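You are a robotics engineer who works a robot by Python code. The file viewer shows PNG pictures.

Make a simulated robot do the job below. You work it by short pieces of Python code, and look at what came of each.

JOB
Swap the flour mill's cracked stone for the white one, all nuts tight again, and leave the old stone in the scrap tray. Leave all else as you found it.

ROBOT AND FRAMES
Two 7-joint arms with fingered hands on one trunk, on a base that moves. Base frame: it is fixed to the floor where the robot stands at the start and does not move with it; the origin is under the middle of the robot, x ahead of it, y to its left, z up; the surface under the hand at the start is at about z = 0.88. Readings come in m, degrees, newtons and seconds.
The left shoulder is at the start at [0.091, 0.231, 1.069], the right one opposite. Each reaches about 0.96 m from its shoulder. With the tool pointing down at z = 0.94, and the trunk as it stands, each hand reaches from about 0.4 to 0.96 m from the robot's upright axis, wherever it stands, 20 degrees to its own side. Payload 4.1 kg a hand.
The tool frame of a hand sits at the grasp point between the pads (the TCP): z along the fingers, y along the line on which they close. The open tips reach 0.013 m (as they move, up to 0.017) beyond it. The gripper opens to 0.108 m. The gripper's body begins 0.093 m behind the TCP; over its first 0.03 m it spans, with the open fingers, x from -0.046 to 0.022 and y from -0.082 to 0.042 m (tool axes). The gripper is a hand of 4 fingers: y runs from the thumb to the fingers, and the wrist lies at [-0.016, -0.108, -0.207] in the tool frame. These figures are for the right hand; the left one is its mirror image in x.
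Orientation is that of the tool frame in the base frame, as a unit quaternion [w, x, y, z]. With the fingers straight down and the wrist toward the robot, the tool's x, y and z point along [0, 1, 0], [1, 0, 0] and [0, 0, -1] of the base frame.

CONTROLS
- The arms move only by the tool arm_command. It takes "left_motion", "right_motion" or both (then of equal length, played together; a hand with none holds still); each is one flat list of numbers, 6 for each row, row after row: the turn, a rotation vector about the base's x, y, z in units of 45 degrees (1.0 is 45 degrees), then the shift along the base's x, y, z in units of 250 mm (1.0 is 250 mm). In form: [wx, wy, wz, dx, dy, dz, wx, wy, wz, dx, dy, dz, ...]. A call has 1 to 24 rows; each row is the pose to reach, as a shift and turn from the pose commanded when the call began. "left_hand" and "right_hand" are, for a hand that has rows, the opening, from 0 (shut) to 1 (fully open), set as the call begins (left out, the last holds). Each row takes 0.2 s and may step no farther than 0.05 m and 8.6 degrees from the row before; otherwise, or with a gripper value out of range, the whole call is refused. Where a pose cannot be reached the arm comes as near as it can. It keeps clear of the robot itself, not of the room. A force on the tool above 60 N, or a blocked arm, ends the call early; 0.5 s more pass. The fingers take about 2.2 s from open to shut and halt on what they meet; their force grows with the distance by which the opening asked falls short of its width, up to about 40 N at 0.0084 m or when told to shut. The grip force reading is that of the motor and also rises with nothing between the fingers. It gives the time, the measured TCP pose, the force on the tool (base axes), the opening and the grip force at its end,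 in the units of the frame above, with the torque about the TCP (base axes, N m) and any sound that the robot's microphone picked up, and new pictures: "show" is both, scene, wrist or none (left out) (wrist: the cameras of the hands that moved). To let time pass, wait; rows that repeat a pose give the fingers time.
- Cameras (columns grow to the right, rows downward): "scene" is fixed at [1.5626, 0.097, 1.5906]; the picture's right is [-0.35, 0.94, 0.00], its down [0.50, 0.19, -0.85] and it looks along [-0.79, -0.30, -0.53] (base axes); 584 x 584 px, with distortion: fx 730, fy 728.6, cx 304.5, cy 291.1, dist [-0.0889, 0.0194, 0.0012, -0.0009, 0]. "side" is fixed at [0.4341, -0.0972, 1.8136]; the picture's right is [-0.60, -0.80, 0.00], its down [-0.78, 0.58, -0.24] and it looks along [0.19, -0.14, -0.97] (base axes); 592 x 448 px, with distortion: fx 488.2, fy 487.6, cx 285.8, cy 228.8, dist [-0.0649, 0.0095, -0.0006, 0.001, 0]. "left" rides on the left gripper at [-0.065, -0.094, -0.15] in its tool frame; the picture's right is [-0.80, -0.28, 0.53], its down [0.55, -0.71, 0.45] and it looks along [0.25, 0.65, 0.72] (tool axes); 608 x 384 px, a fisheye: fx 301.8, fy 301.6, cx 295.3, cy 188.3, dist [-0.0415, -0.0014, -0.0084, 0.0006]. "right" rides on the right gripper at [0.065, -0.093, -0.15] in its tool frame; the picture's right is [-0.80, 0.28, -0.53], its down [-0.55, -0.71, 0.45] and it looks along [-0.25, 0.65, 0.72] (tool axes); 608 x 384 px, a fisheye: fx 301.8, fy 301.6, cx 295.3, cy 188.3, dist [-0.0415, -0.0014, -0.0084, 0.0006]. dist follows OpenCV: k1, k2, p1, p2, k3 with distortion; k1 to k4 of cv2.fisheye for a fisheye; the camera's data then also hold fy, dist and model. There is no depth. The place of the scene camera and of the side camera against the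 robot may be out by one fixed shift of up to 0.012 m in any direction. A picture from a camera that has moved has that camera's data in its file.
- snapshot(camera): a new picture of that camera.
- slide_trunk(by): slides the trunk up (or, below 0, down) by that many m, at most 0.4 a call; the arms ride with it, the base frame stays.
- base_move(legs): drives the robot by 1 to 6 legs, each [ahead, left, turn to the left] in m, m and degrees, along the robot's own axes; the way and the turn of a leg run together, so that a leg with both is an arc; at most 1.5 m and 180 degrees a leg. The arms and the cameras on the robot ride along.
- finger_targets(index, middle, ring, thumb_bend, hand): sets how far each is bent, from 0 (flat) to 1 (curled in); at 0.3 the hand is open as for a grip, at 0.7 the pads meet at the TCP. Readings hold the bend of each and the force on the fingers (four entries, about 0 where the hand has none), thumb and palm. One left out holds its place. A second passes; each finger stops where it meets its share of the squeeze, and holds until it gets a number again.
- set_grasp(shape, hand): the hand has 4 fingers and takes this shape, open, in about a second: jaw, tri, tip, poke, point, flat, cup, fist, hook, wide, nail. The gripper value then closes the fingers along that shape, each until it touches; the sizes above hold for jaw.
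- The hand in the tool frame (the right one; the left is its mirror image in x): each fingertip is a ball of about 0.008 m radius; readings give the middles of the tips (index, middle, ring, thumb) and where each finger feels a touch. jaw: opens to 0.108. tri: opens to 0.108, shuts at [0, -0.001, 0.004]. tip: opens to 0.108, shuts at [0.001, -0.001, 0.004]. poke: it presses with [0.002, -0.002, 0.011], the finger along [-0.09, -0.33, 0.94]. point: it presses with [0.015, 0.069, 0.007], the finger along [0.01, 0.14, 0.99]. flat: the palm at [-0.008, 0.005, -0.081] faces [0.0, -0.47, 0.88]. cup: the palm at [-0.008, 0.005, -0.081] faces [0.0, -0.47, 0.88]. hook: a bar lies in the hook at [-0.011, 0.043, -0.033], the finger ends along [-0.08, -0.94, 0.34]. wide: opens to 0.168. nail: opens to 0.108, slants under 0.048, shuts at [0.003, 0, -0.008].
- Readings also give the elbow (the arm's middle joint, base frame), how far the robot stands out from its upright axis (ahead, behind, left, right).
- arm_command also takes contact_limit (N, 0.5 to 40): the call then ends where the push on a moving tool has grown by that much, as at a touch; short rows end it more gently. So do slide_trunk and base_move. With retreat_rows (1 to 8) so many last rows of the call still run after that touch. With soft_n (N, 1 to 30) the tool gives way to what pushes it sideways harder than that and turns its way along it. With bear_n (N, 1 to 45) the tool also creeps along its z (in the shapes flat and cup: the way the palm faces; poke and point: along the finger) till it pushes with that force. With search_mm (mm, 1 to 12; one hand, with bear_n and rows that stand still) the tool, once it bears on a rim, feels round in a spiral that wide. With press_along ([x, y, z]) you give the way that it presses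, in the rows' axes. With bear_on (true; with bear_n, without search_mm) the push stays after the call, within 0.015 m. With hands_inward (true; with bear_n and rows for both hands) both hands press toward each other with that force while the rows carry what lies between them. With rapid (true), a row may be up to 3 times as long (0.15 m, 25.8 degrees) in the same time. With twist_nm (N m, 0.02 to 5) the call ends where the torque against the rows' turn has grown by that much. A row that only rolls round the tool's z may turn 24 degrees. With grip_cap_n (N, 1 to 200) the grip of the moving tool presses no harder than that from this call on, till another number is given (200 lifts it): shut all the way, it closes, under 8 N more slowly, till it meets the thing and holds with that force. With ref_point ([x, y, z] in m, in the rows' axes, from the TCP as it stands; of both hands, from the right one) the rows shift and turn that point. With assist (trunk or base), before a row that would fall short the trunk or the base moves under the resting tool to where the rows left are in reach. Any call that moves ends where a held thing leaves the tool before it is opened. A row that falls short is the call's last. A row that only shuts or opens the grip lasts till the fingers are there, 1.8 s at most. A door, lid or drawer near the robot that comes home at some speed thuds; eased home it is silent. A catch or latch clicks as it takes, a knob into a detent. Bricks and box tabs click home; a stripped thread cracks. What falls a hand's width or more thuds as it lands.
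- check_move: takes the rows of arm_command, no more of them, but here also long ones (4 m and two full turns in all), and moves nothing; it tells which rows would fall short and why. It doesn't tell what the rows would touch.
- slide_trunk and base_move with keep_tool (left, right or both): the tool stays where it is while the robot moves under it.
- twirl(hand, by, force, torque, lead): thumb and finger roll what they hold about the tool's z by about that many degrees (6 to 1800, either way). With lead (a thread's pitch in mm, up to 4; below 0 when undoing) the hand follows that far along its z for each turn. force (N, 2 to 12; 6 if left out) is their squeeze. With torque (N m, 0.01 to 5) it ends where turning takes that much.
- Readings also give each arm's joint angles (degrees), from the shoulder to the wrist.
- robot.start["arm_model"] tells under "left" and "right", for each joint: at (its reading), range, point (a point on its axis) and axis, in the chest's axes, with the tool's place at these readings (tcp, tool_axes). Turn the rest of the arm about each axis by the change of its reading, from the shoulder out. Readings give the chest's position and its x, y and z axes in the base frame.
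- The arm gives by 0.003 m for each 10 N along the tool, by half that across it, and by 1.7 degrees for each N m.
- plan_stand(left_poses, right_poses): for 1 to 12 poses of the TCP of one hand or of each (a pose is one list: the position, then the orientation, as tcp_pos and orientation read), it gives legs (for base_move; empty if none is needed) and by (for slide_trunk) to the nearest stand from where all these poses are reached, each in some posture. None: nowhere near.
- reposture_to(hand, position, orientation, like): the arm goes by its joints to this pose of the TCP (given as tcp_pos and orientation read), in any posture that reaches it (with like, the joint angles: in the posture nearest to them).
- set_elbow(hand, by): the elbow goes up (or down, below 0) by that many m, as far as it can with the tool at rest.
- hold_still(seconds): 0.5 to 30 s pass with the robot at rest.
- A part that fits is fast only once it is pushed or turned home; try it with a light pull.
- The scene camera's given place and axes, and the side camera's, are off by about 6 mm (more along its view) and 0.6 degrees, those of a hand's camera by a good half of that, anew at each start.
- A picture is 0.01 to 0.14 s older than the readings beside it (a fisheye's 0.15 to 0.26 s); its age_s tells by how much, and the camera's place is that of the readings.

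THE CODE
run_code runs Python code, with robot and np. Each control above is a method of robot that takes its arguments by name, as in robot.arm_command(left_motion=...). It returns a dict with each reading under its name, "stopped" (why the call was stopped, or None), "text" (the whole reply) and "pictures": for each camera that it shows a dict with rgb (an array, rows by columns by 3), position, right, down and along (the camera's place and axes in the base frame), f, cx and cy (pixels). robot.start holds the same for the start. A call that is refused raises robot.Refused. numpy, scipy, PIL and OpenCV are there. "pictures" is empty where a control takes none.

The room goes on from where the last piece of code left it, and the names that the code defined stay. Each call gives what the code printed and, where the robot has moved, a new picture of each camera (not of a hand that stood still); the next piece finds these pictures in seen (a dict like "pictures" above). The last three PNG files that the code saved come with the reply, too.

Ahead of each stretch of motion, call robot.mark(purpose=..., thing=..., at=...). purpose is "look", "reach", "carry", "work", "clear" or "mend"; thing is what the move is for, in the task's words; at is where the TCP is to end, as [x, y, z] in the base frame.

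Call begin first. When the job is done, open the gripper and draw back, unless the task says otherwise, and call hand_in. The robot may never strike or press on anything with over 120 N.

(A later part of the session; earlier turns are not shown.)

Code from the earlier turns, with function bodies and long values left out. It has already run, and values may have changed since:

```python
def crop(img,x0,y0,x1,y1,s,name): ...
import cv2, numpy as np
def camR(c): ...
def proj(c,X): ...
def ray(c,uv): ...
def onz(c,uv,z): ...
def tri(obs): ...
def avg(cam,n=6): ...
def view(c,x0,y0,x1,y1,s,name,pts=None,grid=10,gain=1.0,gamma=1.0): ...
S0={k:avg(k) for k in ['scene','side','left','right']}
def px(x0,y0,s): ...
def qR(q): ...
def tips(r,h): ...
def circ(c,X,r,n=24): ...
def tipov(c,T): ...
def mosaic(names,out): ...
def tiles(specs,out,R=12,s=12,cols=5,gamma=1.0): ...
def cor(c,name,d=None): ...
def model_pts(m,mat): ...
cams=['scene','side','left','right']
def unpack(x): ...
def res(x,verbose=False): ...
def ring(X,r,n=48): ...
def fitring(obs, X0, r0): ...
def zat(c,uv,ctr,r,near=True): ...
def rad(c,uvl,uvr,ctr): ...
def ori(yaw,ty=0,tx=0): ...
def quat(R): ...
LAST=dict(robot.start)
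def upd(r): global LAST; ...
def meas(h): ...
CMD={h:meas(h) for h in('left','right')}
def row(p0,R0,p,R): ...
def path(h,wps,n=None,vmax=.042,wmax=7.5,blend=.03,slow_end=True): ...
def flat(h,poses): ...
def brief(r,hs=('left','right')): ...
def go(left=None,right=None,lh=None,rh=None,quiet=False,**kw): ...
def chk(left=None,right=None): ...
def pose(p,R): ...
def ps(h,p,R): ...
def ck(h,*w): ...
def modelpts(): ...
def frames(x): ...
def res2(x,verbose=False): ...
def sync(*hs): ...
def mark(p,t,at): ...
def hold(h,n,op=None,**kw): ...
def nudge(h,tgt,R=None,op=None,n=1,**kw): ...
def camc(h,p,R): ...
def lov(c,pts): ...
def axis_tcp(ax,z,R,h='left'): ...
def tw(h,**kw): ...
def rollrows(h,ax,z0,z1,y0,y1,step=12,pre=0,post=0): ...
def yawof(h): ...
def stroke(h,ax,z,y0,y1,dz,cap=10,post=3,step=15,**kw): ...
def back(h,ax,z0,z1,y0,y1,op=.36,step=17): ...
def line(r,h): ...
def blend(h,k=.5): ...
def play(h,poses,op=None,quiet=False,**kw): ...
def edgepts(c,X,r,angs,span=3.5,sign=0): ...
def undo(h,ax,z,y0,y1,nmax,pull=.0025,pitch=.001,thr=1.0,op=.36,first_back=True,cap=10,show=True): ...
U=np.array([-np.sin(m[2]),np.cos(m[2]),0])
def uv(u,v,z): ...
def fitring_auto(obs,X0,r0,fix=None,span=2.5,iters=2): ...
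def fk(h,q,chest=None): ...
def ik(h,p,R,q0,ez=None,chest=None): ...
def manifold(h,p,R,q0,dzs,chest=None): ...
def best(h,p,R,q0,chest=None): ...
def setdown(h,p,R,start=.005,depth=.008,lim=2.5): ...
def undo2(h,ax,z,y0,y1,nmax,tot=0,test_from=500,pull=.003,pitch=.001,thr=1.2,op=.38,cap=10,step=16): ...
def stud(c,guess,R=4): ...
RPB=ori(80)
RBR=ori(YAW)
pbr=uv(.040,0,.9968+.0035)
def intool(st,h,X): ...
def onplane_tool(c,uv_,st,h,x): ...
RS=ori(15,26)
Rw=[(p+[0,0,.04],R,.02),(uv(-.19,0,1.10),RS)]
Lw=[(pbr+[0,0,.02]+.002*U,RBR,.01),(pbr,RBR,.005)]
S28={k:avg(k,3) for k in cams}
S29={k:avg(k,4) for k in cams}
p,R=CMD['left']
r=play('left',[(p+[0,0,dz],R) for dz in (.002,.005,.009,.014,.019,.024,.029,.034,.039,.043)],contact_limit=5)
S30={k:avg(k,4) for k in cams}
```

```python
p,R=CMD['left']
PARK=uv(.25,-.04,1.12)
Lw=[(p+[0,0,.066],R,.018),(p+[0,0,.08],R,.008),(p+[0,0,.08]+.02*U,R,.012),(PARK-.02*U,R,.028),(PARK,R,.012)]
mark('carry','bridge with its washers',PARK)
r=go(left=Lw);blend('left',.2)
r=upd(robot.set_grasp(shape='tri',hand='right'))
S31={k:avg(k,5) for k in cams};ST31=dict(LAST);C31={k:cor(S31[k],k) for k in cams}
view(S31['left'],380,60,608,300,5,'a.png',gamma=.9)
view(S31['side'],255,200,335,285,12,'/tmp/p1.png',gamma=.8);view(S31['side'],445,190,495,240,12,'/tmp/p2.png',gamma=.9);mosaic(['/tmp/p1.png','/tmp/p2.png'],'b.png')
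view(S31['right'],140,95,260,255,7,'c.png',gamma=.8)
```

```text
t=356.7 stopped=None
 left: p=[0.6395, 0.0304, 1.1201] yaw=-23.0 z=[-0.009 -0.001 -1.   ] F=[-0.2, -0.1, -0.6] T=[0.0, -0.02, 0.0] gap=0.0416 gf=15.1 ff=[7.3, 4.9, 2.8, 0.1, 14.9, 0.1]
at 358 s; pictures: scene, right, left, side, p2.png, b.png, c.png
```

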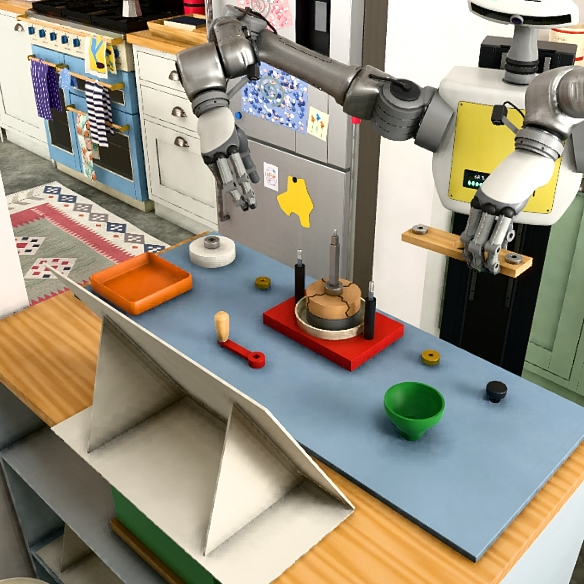

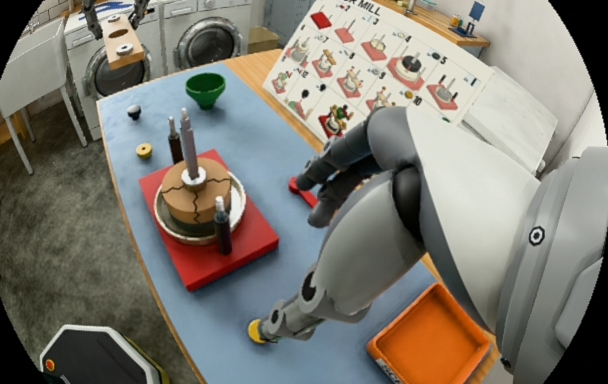

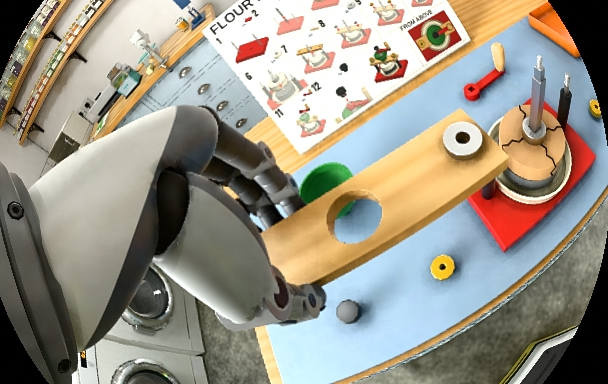

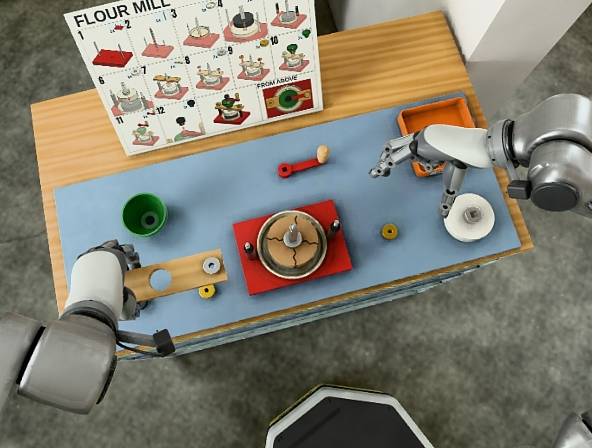

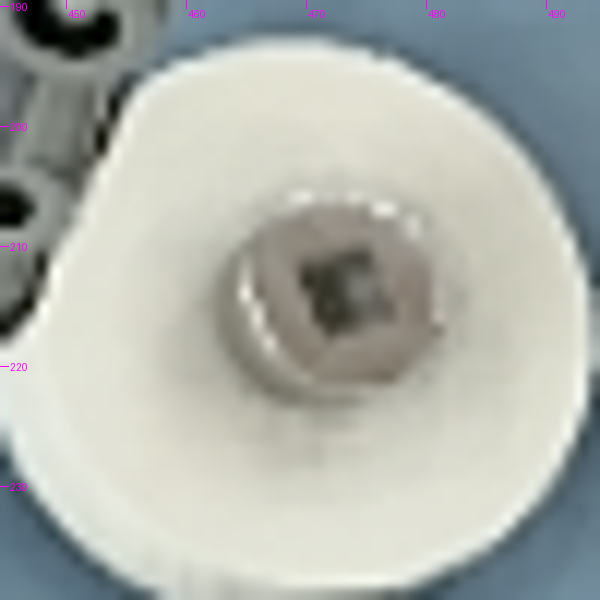

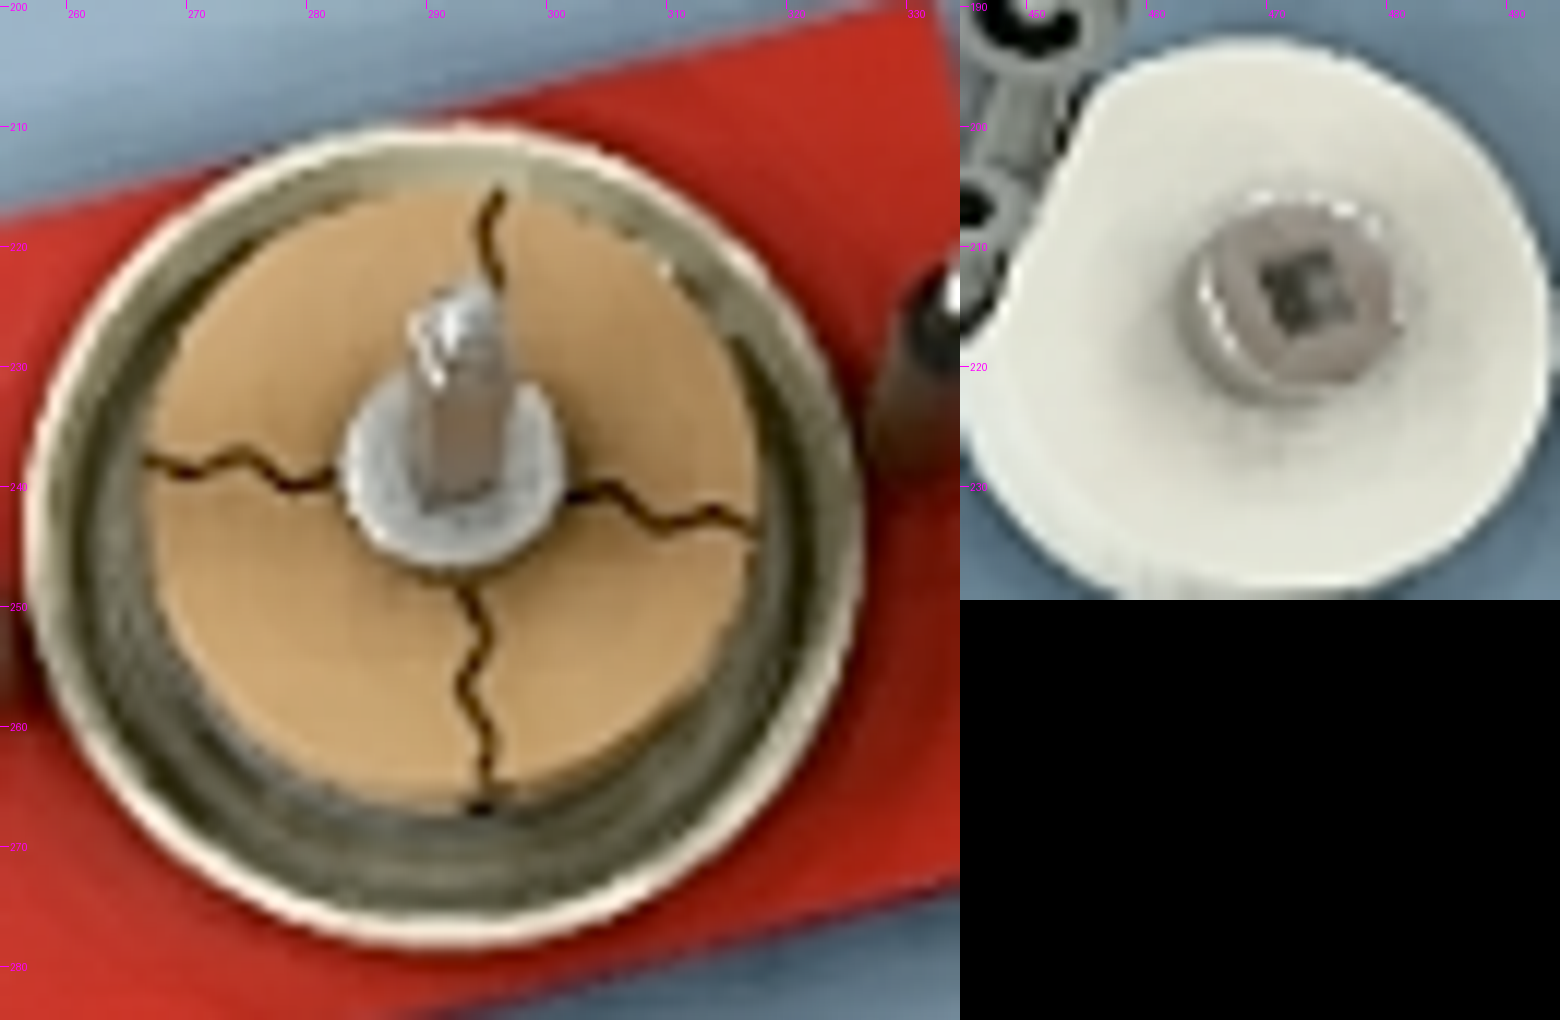

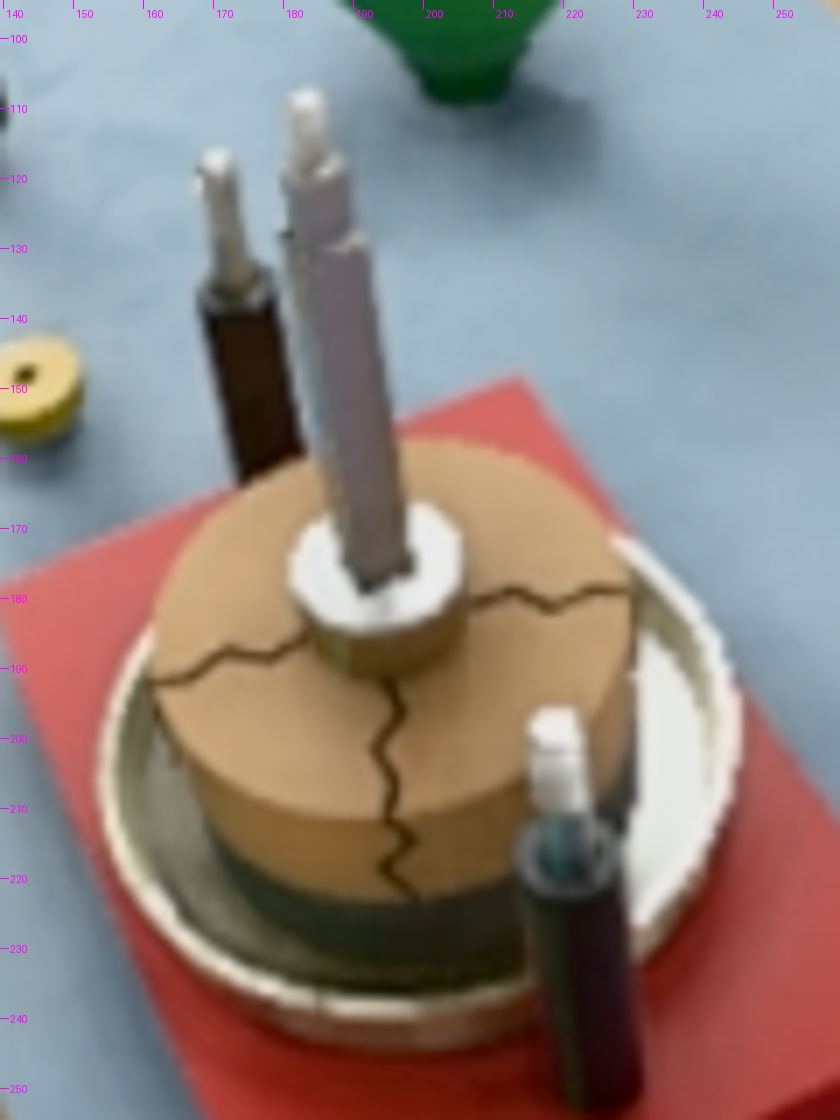

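```python
so=fitring_auto([(C31['side'],range(0,360,10)),(C31['right'],range(0,360,15))],[.5785,-.217,.972],.046,span=2);print('old top',so)
ho=fitring_auto([(C31['side'],range(100,300,12)),(C31['right'],list(range(130,400,15)))],[.5785,-.217,.985],.0155,span=2);print('old hub',ho)
wt=fitring_auto([(C31['side'],range(170,380,10)),(C31['scene'],range(100,300,10))],[.418,-.523,.917],.046,span=3,iters=3,fix={3:so[0][3]});print('white top',wt)
a=px(445,190,12);b=px(195,228,30)
print('white hub',tri([(C31['side'],a(348,293)),(cor(S0['scene'],'scene'),b(505,345))]))
print('white hole',[onz(C31['side'],a(*q),.930) for q in [(298,268),(375,247),(398,313),(328,338)]])
view(S29['left'],420,85,530,195,5,'/tmp/p1.png');view(S30['left'],420,85,530,195,5,'/tmp/p2.png');view(S31['left'],420,85,530,195,5,'/tmp/p3.png');mosaic(['/tmp/p1.png','/tmp/p2.png','/tmp/p3.png'],'a.png')
view(S31['left'],490,45,590,185,8,'b.png',gamma=.9)
```

```text
old top (array([ 0.5778, -0.2153,  0.972 ,  0.046 ]), np.float64(0.3), 60)
old hub (array([ 0.5769, -0.2163,  0.9868,  0.0153]), np.float64(0.27), 35)
white top (array([ 0.4173, -0.5242,  0.9183,  0.046 ]), np.float64(0.24), 41)
white hub (array([ 0.4167, -0.5249,  0.9334]), [array([ 0.3, -0.3]), array([0.4, 0.2])])
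white hole [array([ 0.4244, -0.5221,  0.93  ]), array([ 0.4194, -0.5343,  0.93  ]), array([ 0.4092, -0.5299,  0.93  ]), array([ 0.4129, -0.5182,  0.93  ])]
at 358 s; pictures: p3.png, a.png, b.png
```

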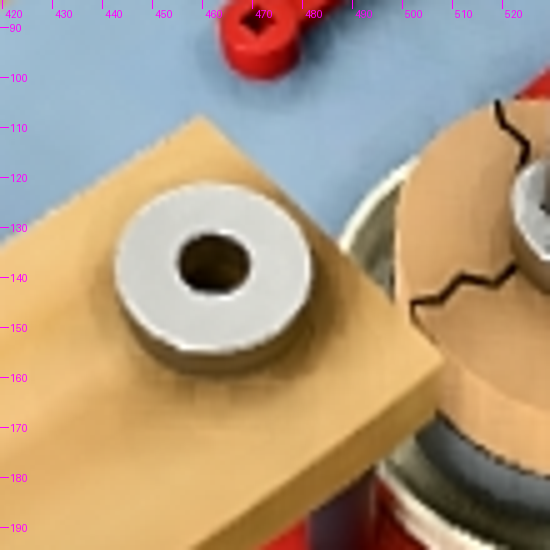

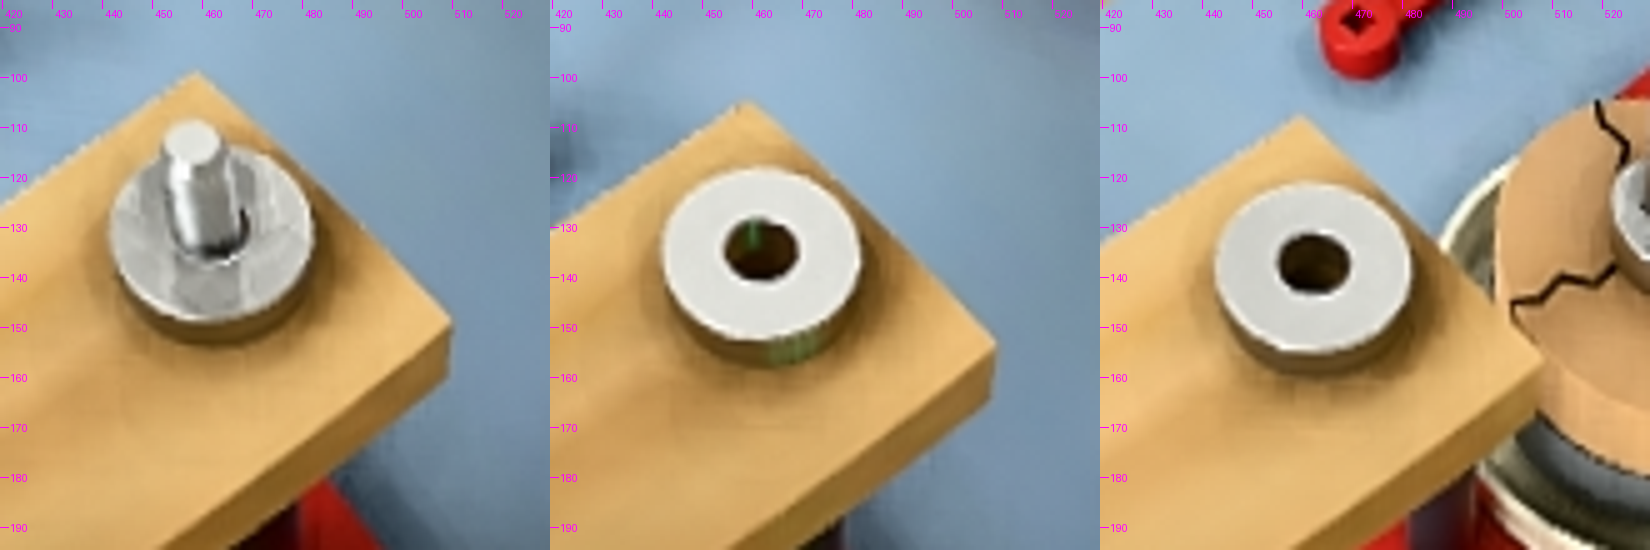

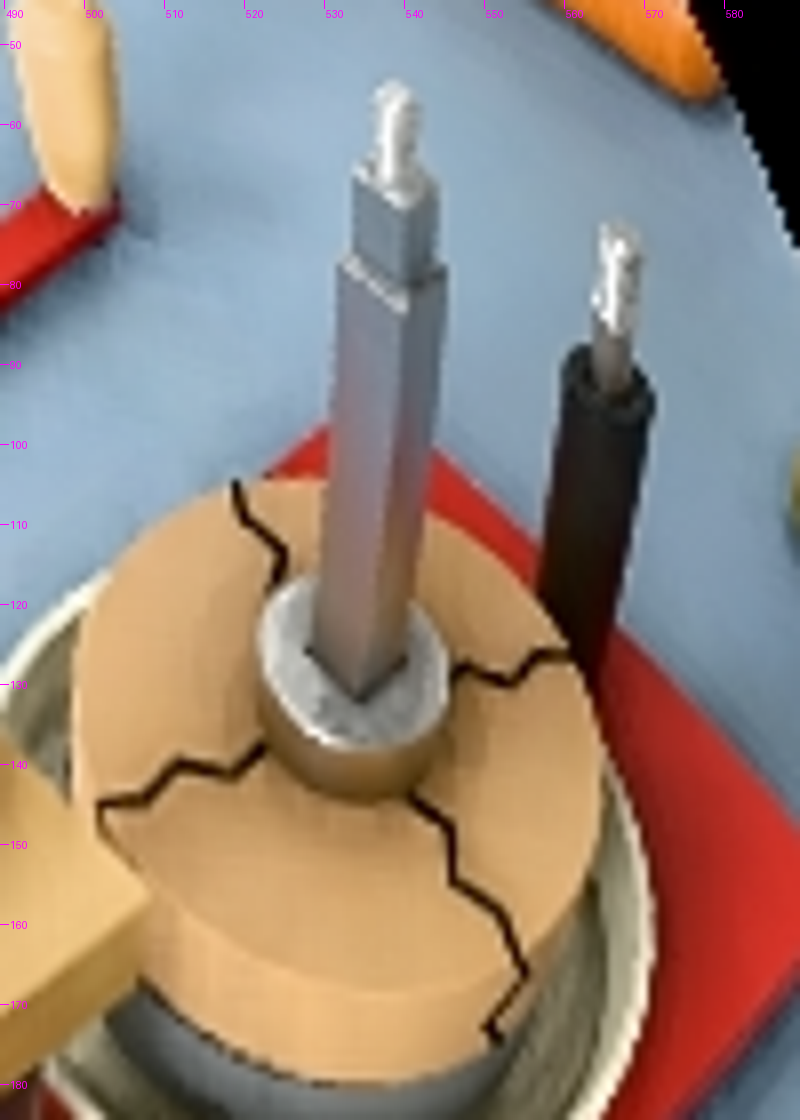

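```python
SO=np.array([.5775,-.2158,.9625]);ST_T=np.array([-.003,-.0005,.0035])
ps_=SO-RS.apply(ST_T);lat=ori(15).apply([-1,0,0])
Rw=[(ps_+[0,0,.11]+.05*lat,RS,.03),(ps_+[0,0,.075]+.008*lat,RS,.025),(ps_+[0,0,.04],RS,.018)]
print(ck('right',*[w[:2] for w in Rw],(ps_,RS),(ps_+[0,0,.16],RS)))
mark('reach','cracked stone',ps_)
r=go(right=Rw,left=[CMD['left']],lh=0.0,rh=1.0,grip_cap_n=32);blend('right',.3);print(ps_,r['right_joint angles'])
S32={k:avg(k,3) for k in cams};ST32=dict(LAST);C32={k:cor(S32[k],k) for k in cams}
view(S32['left'],410,0,608,230,5,'a.png')
view(S32['right'],180,130,380,380,4,'b.png',proj(C32['right'],ring([SO[0],SO[1],.972],.046)),gamma=.8)
view(S32['scene'],250,170,410,350,6,'c.png',gamma=.8)
```

```text
every row is in reach
t=360.4 stopped=None
 left: p=[0.6395, 0.0306, 1.1203] yaw=-23.0 z=[-0.009 -0.001 -1.   ] F=[0.8, 0.2, -1.1] T=[0.0, 0.01, -0.01] gap=0.0358 gf=32.1 ff=[17.5, 10.1, 4.1, 0.1, 31.5, 0.1]
 right: p=[0.5763, -0.2129, 1.0071] yaw=15.1 z=[-0.117  0.424 -0.898] F=[0.2, 0.2, -0.6] T=[-0.01, -0.03, -0.04] gap=0.1054 gf=0.0 ff=[0.0, 0.1, 0.0, 0.0, 0.1, 0.0]
[ 0.5777 -0.2145  0.967 ] [69.5, 86.5, -65.0, 130.7, 81.5, -42.0, 61.1]
at 360 s; pictures: scene, right, left, side, a.png, b.png, c.png
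```

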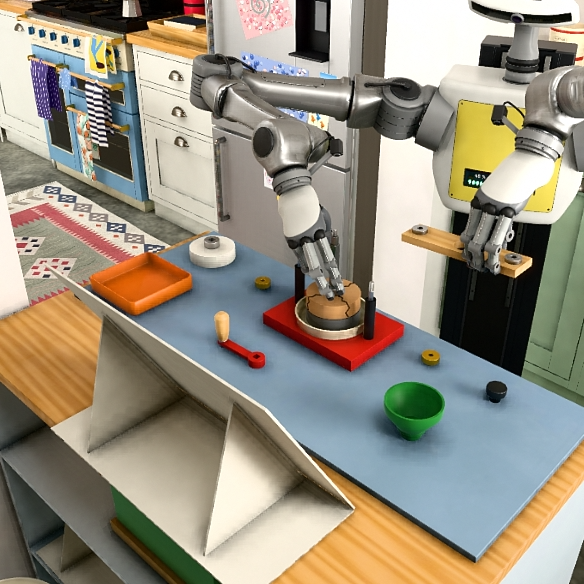

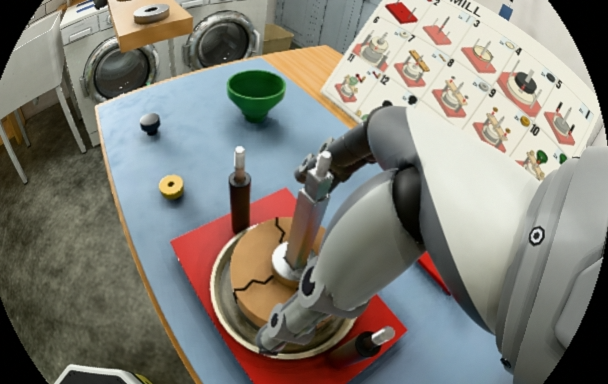

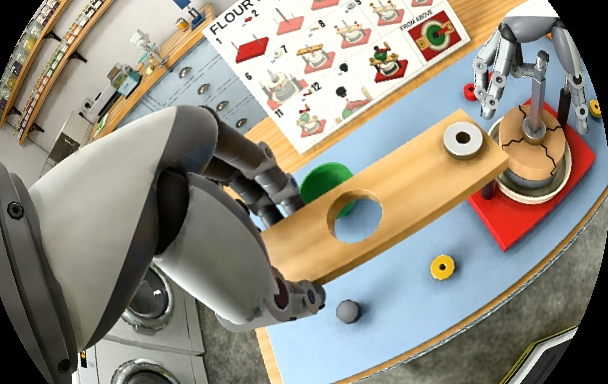

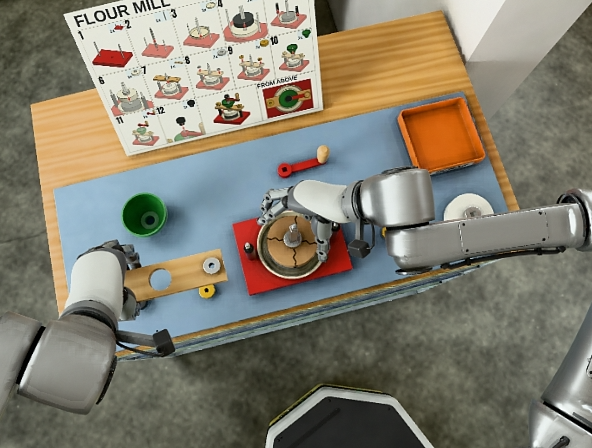

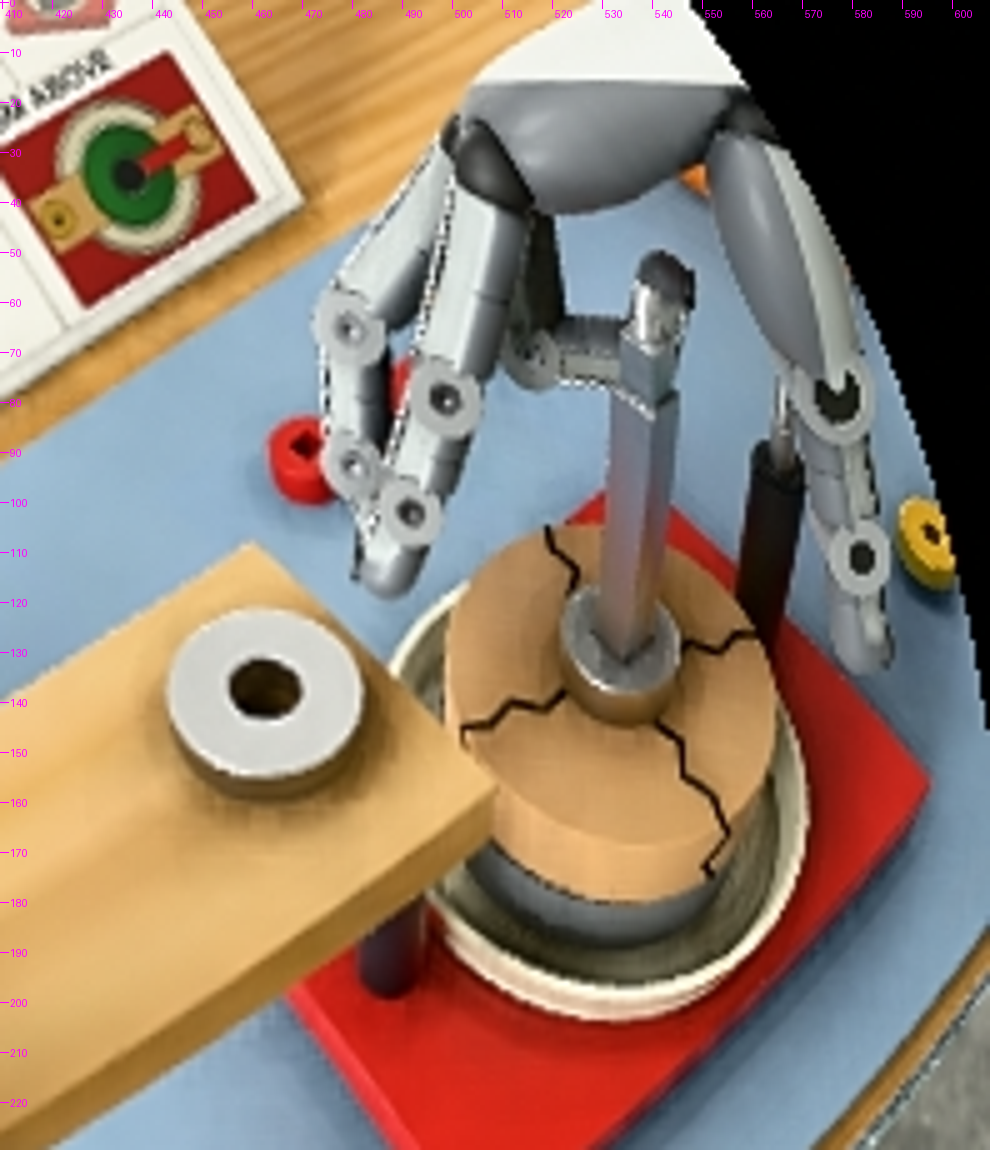

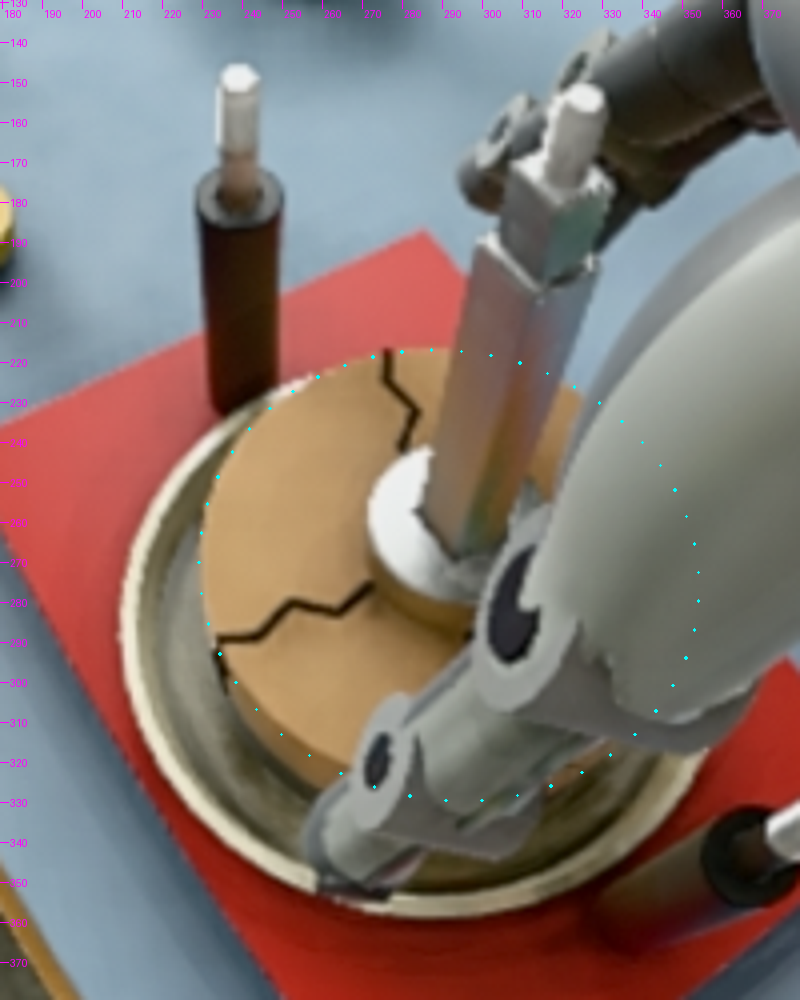

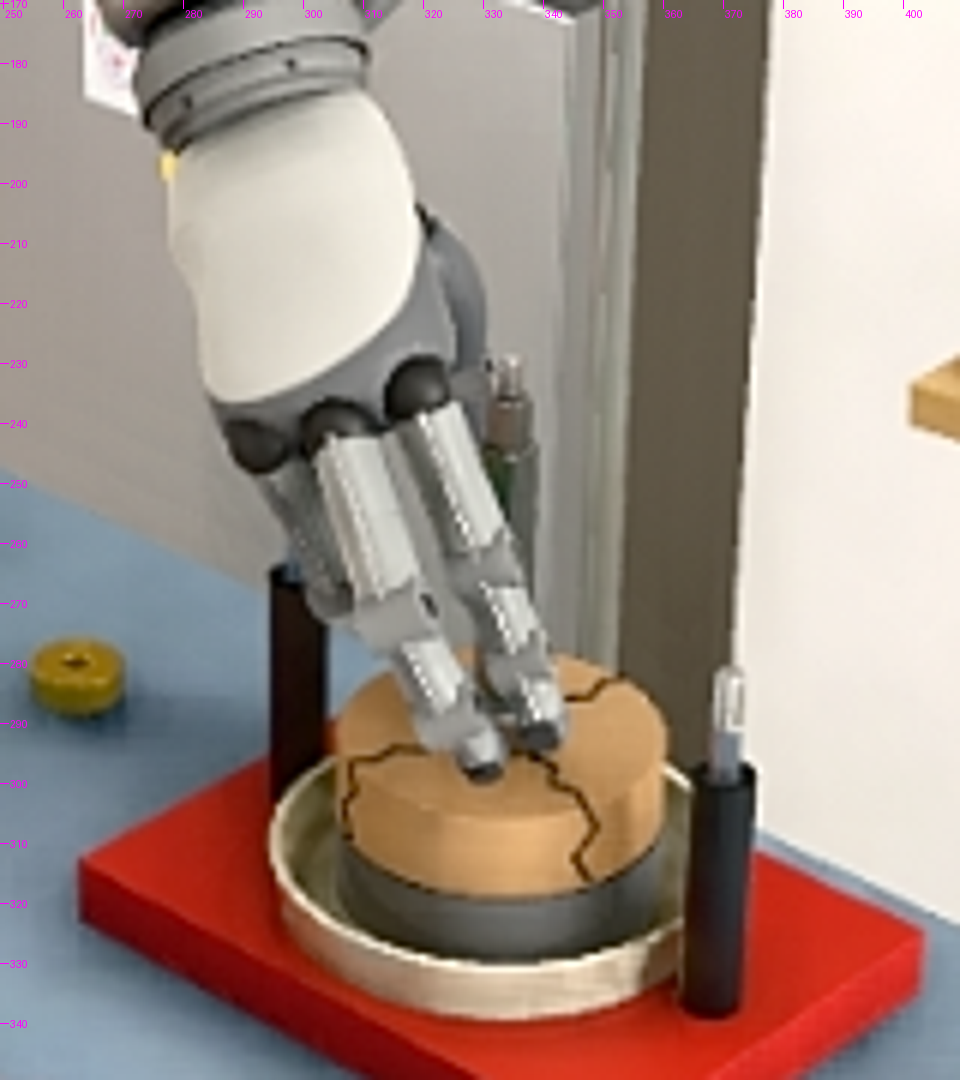

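```python
r=play('right',[(ps_+[0,0,dz],RS) for dz in (.034,.026,.018,.010,.004,0)],contact_limit=5);blend('right',.3)
assert not r['stopped']
r=hold('right',4,0.0,grip_cap_n=28);print(r['right_fingertips'],r.get('right_touch'),r.get('right_mean force'))
ST_ON=(CMD['right'],meas('right'));S33={k:avg(k,4) for k in cams};ST33=dict(LAST)
p,R=CMD['right']
mark('carry','cracked stone',p+[0,0,.155])
r=play('right',[(p+[0,0,dz],R) for dz in (.002,.005,.009,.014,.019,.024,.024,.024)],contact_limit=12)
print(r['right_fingertips'])
S34={k:avg(k,3) for k in cams};ST34=dict(LAST)
view(S34['left'],440,0,608,230,5,'a.png')
view(S33['right'],200,100,360,360,4,'/tmp/p1.png',gamma=.8);view(S34['right'],200,100,360,360,4,'/tmp/p2.png',gamma=.8);mosaic(['/tmp/p1.png','/tmp/p2.png'],'b.png')
view(S34['scene'],250,170,410,350,6,'c.png',gamma=.8)
```

```text
t=362.6 stopped=None
 right: p=[0.5762, -0.2133, 0.9665] yaw=15.1 z=[-0.115  0.424 -0.898] F=[-0.5, -0.7, 0.0] T=[-0.04, -0.03, 0.01] gap=0.1054 gf=0.1 ff=[0.0, 0.1, 0.0, 0.0, 0.1, 0.0]
t=365.4 stopped=None
 right: p=[0.5764, -0.2134, 0.9668] yaw=15.0 z=[-0.114  0.424 -0.898] F=[-1.5, 0.4, 2.7] T=[0.04, -0.05, -0.06] gap=0.091 gf=28.5 ff=[12.6, 13.5, 0.1, 0.0, 28.0, 0.0]
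[[0.009, 0.0512, 0.0065], [-0.0103, 0.0502, 0.0037], [-0.0273, -0.0051, -0.0713], [-0.0062, -0.0495, 0.0023]] [[0.0062, 0.0457, 0.0024], [-0.0089, 0.046, 0.0042], None, [-0.006, -0.0442, 0.0019]] [-0.57, -0.2, 0.89]
t=367.5 stopped=None
 right: p=[0.5781, -0.2134, 0.9919] yaw=15.1 z=[-0.117  0.424 -0.898] F=[-0.7, 0.9, -4.8] T=[0.06, -0.01, 0.0] gap=0.0904 gf=28.3 ff=[11.8, 13.9, 0.0, 0.1, 26.2, 0.0]
   mean [0.31, -0.14, -1.18] [0.01, 0.69, -4.82]
[[0.009, 0.0512, 0.0065], [-0.0103, 0.0502, 0.0037], [-0.0273, -0.0051, -0.0713], [-0.0062, -0.0495, 0.0023]]
at 368 s; pictures: scene, right, side, p2.png, b.png, c.png
```

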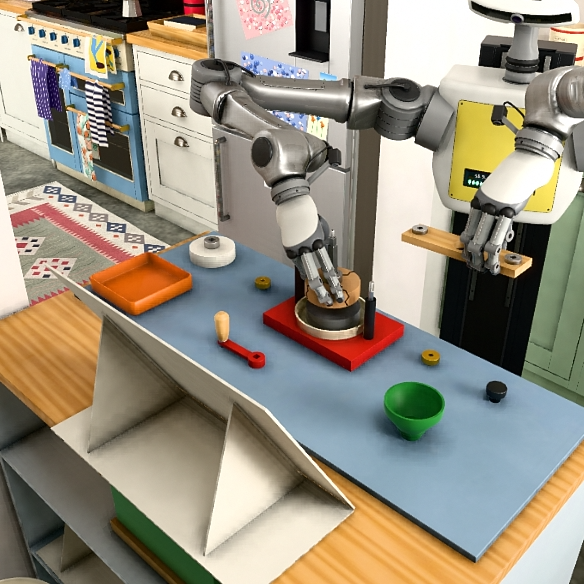

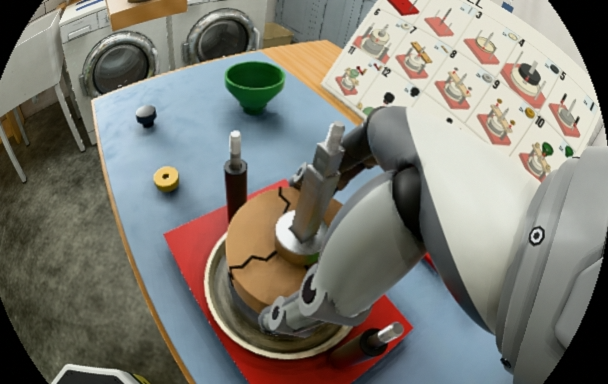

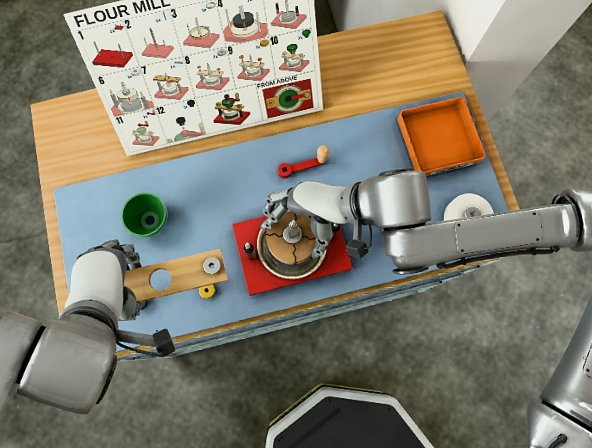

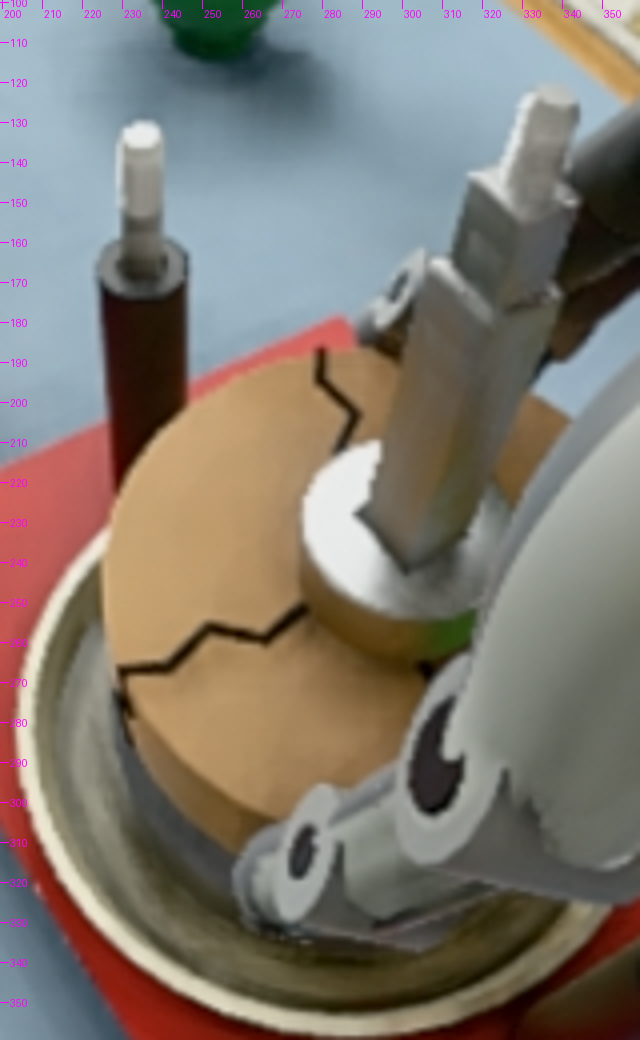

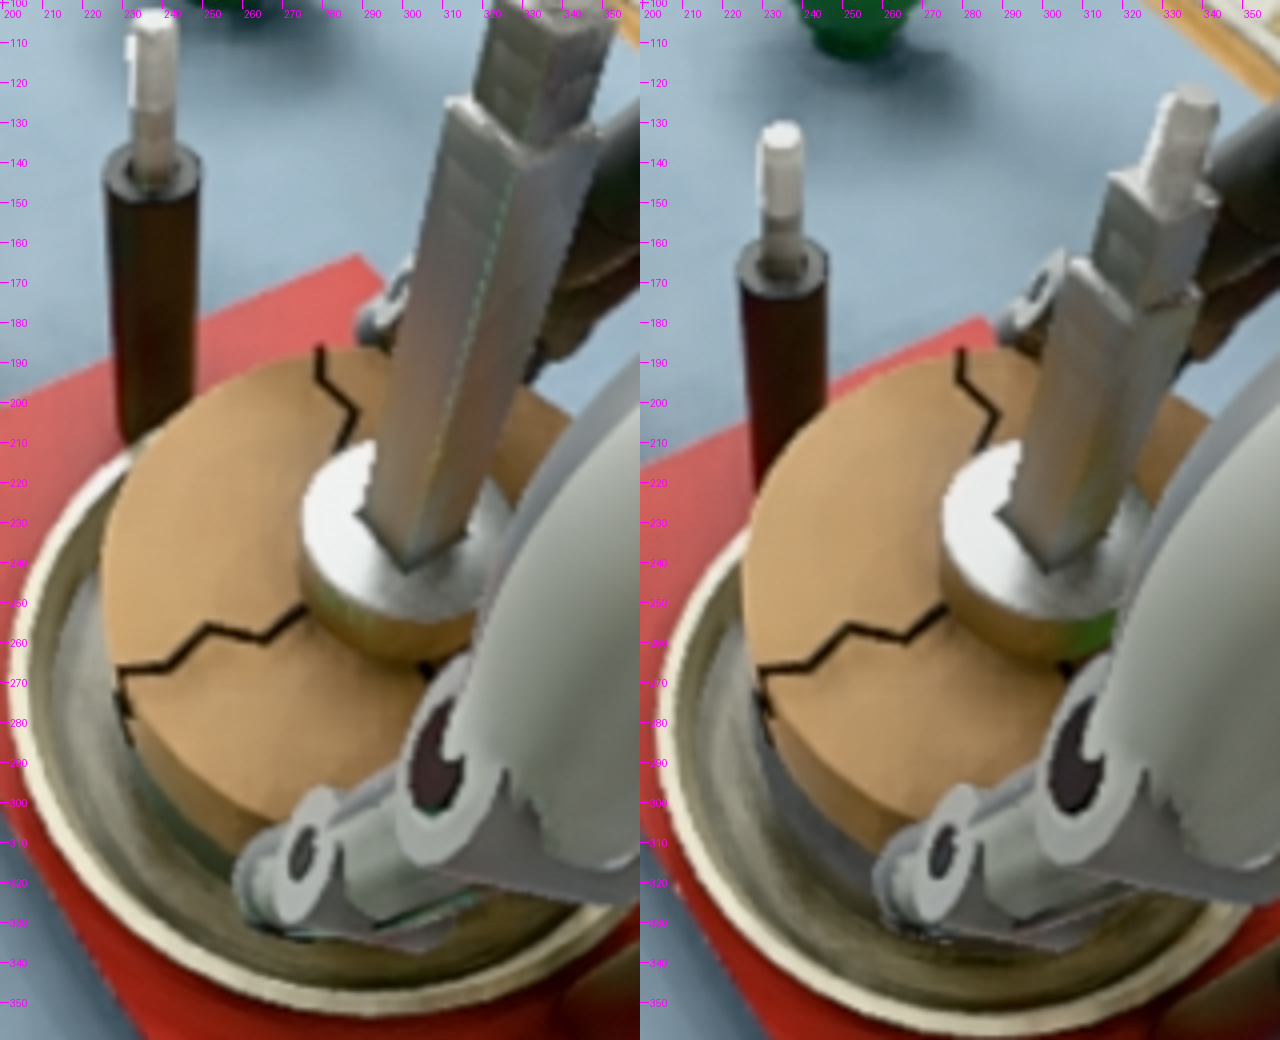

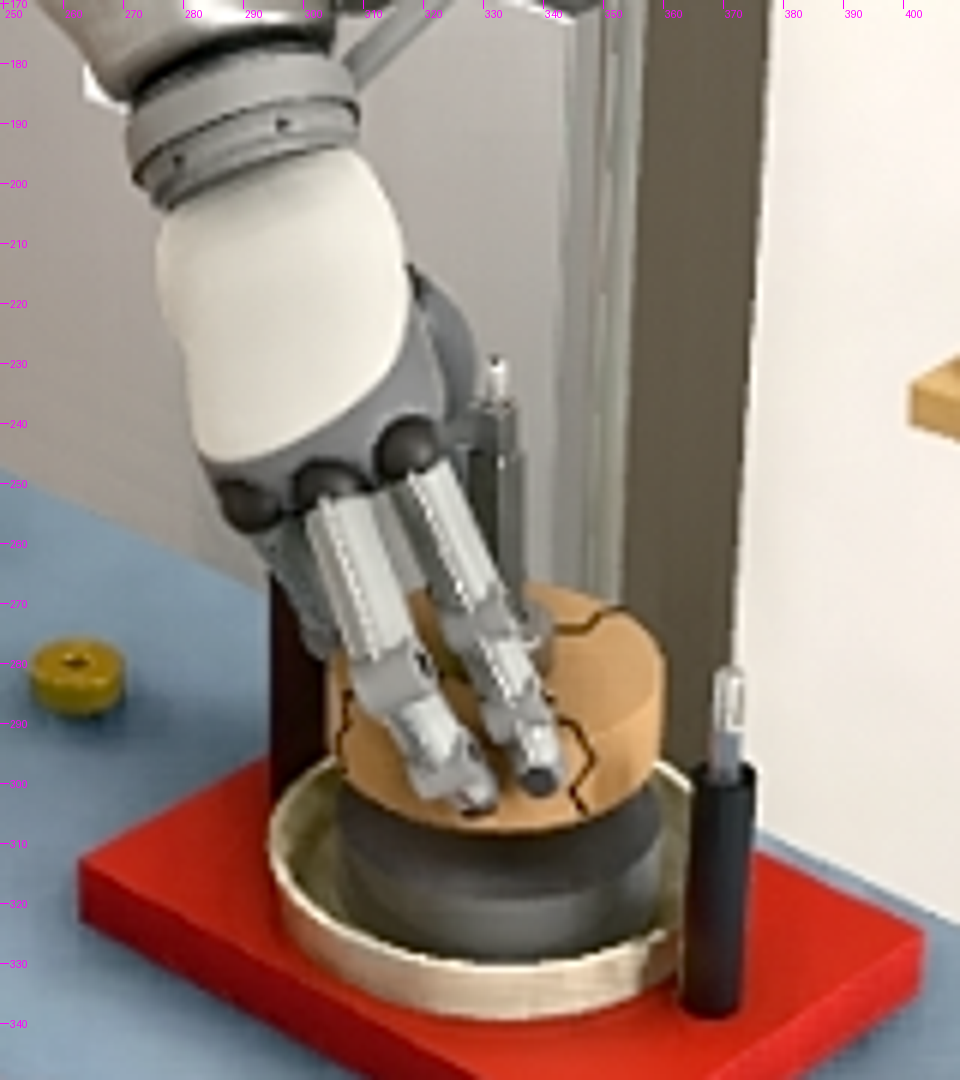

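```python
p,R=CMD['right']
r=play('right',[(p+[0,0,dz],R) for dz in np.linspace(.005,.132,18)],contact_limit=3.5)
S35={k:avg(k,4) for k in cams};ST35=dict(LAST)
view(S35['left'],440,0,608,230,5,'a.png')
view(S35['right'],200,160,360,360,5,'b.png',gamma=.8)
view(S35['scene'],250,140,410,340,5,'c.png',gamma=.8)
```

```text
t=373.3 stopped=None
 right: p=[0.5784, -0.2155, 1.1231] yaw=15.0 z=[-0.114  0.424 -0.898] F=[-0.1, 0.0, -4.7] T=[0.03, 0.0, -0.02] gap=0.0905 gf=27.8 ff=[11.2, 14.7, 0.1, 0.0, 26.1, 0.0]
at 373 s; pictures: scene, right, side, a.png, b.png, c.png
```

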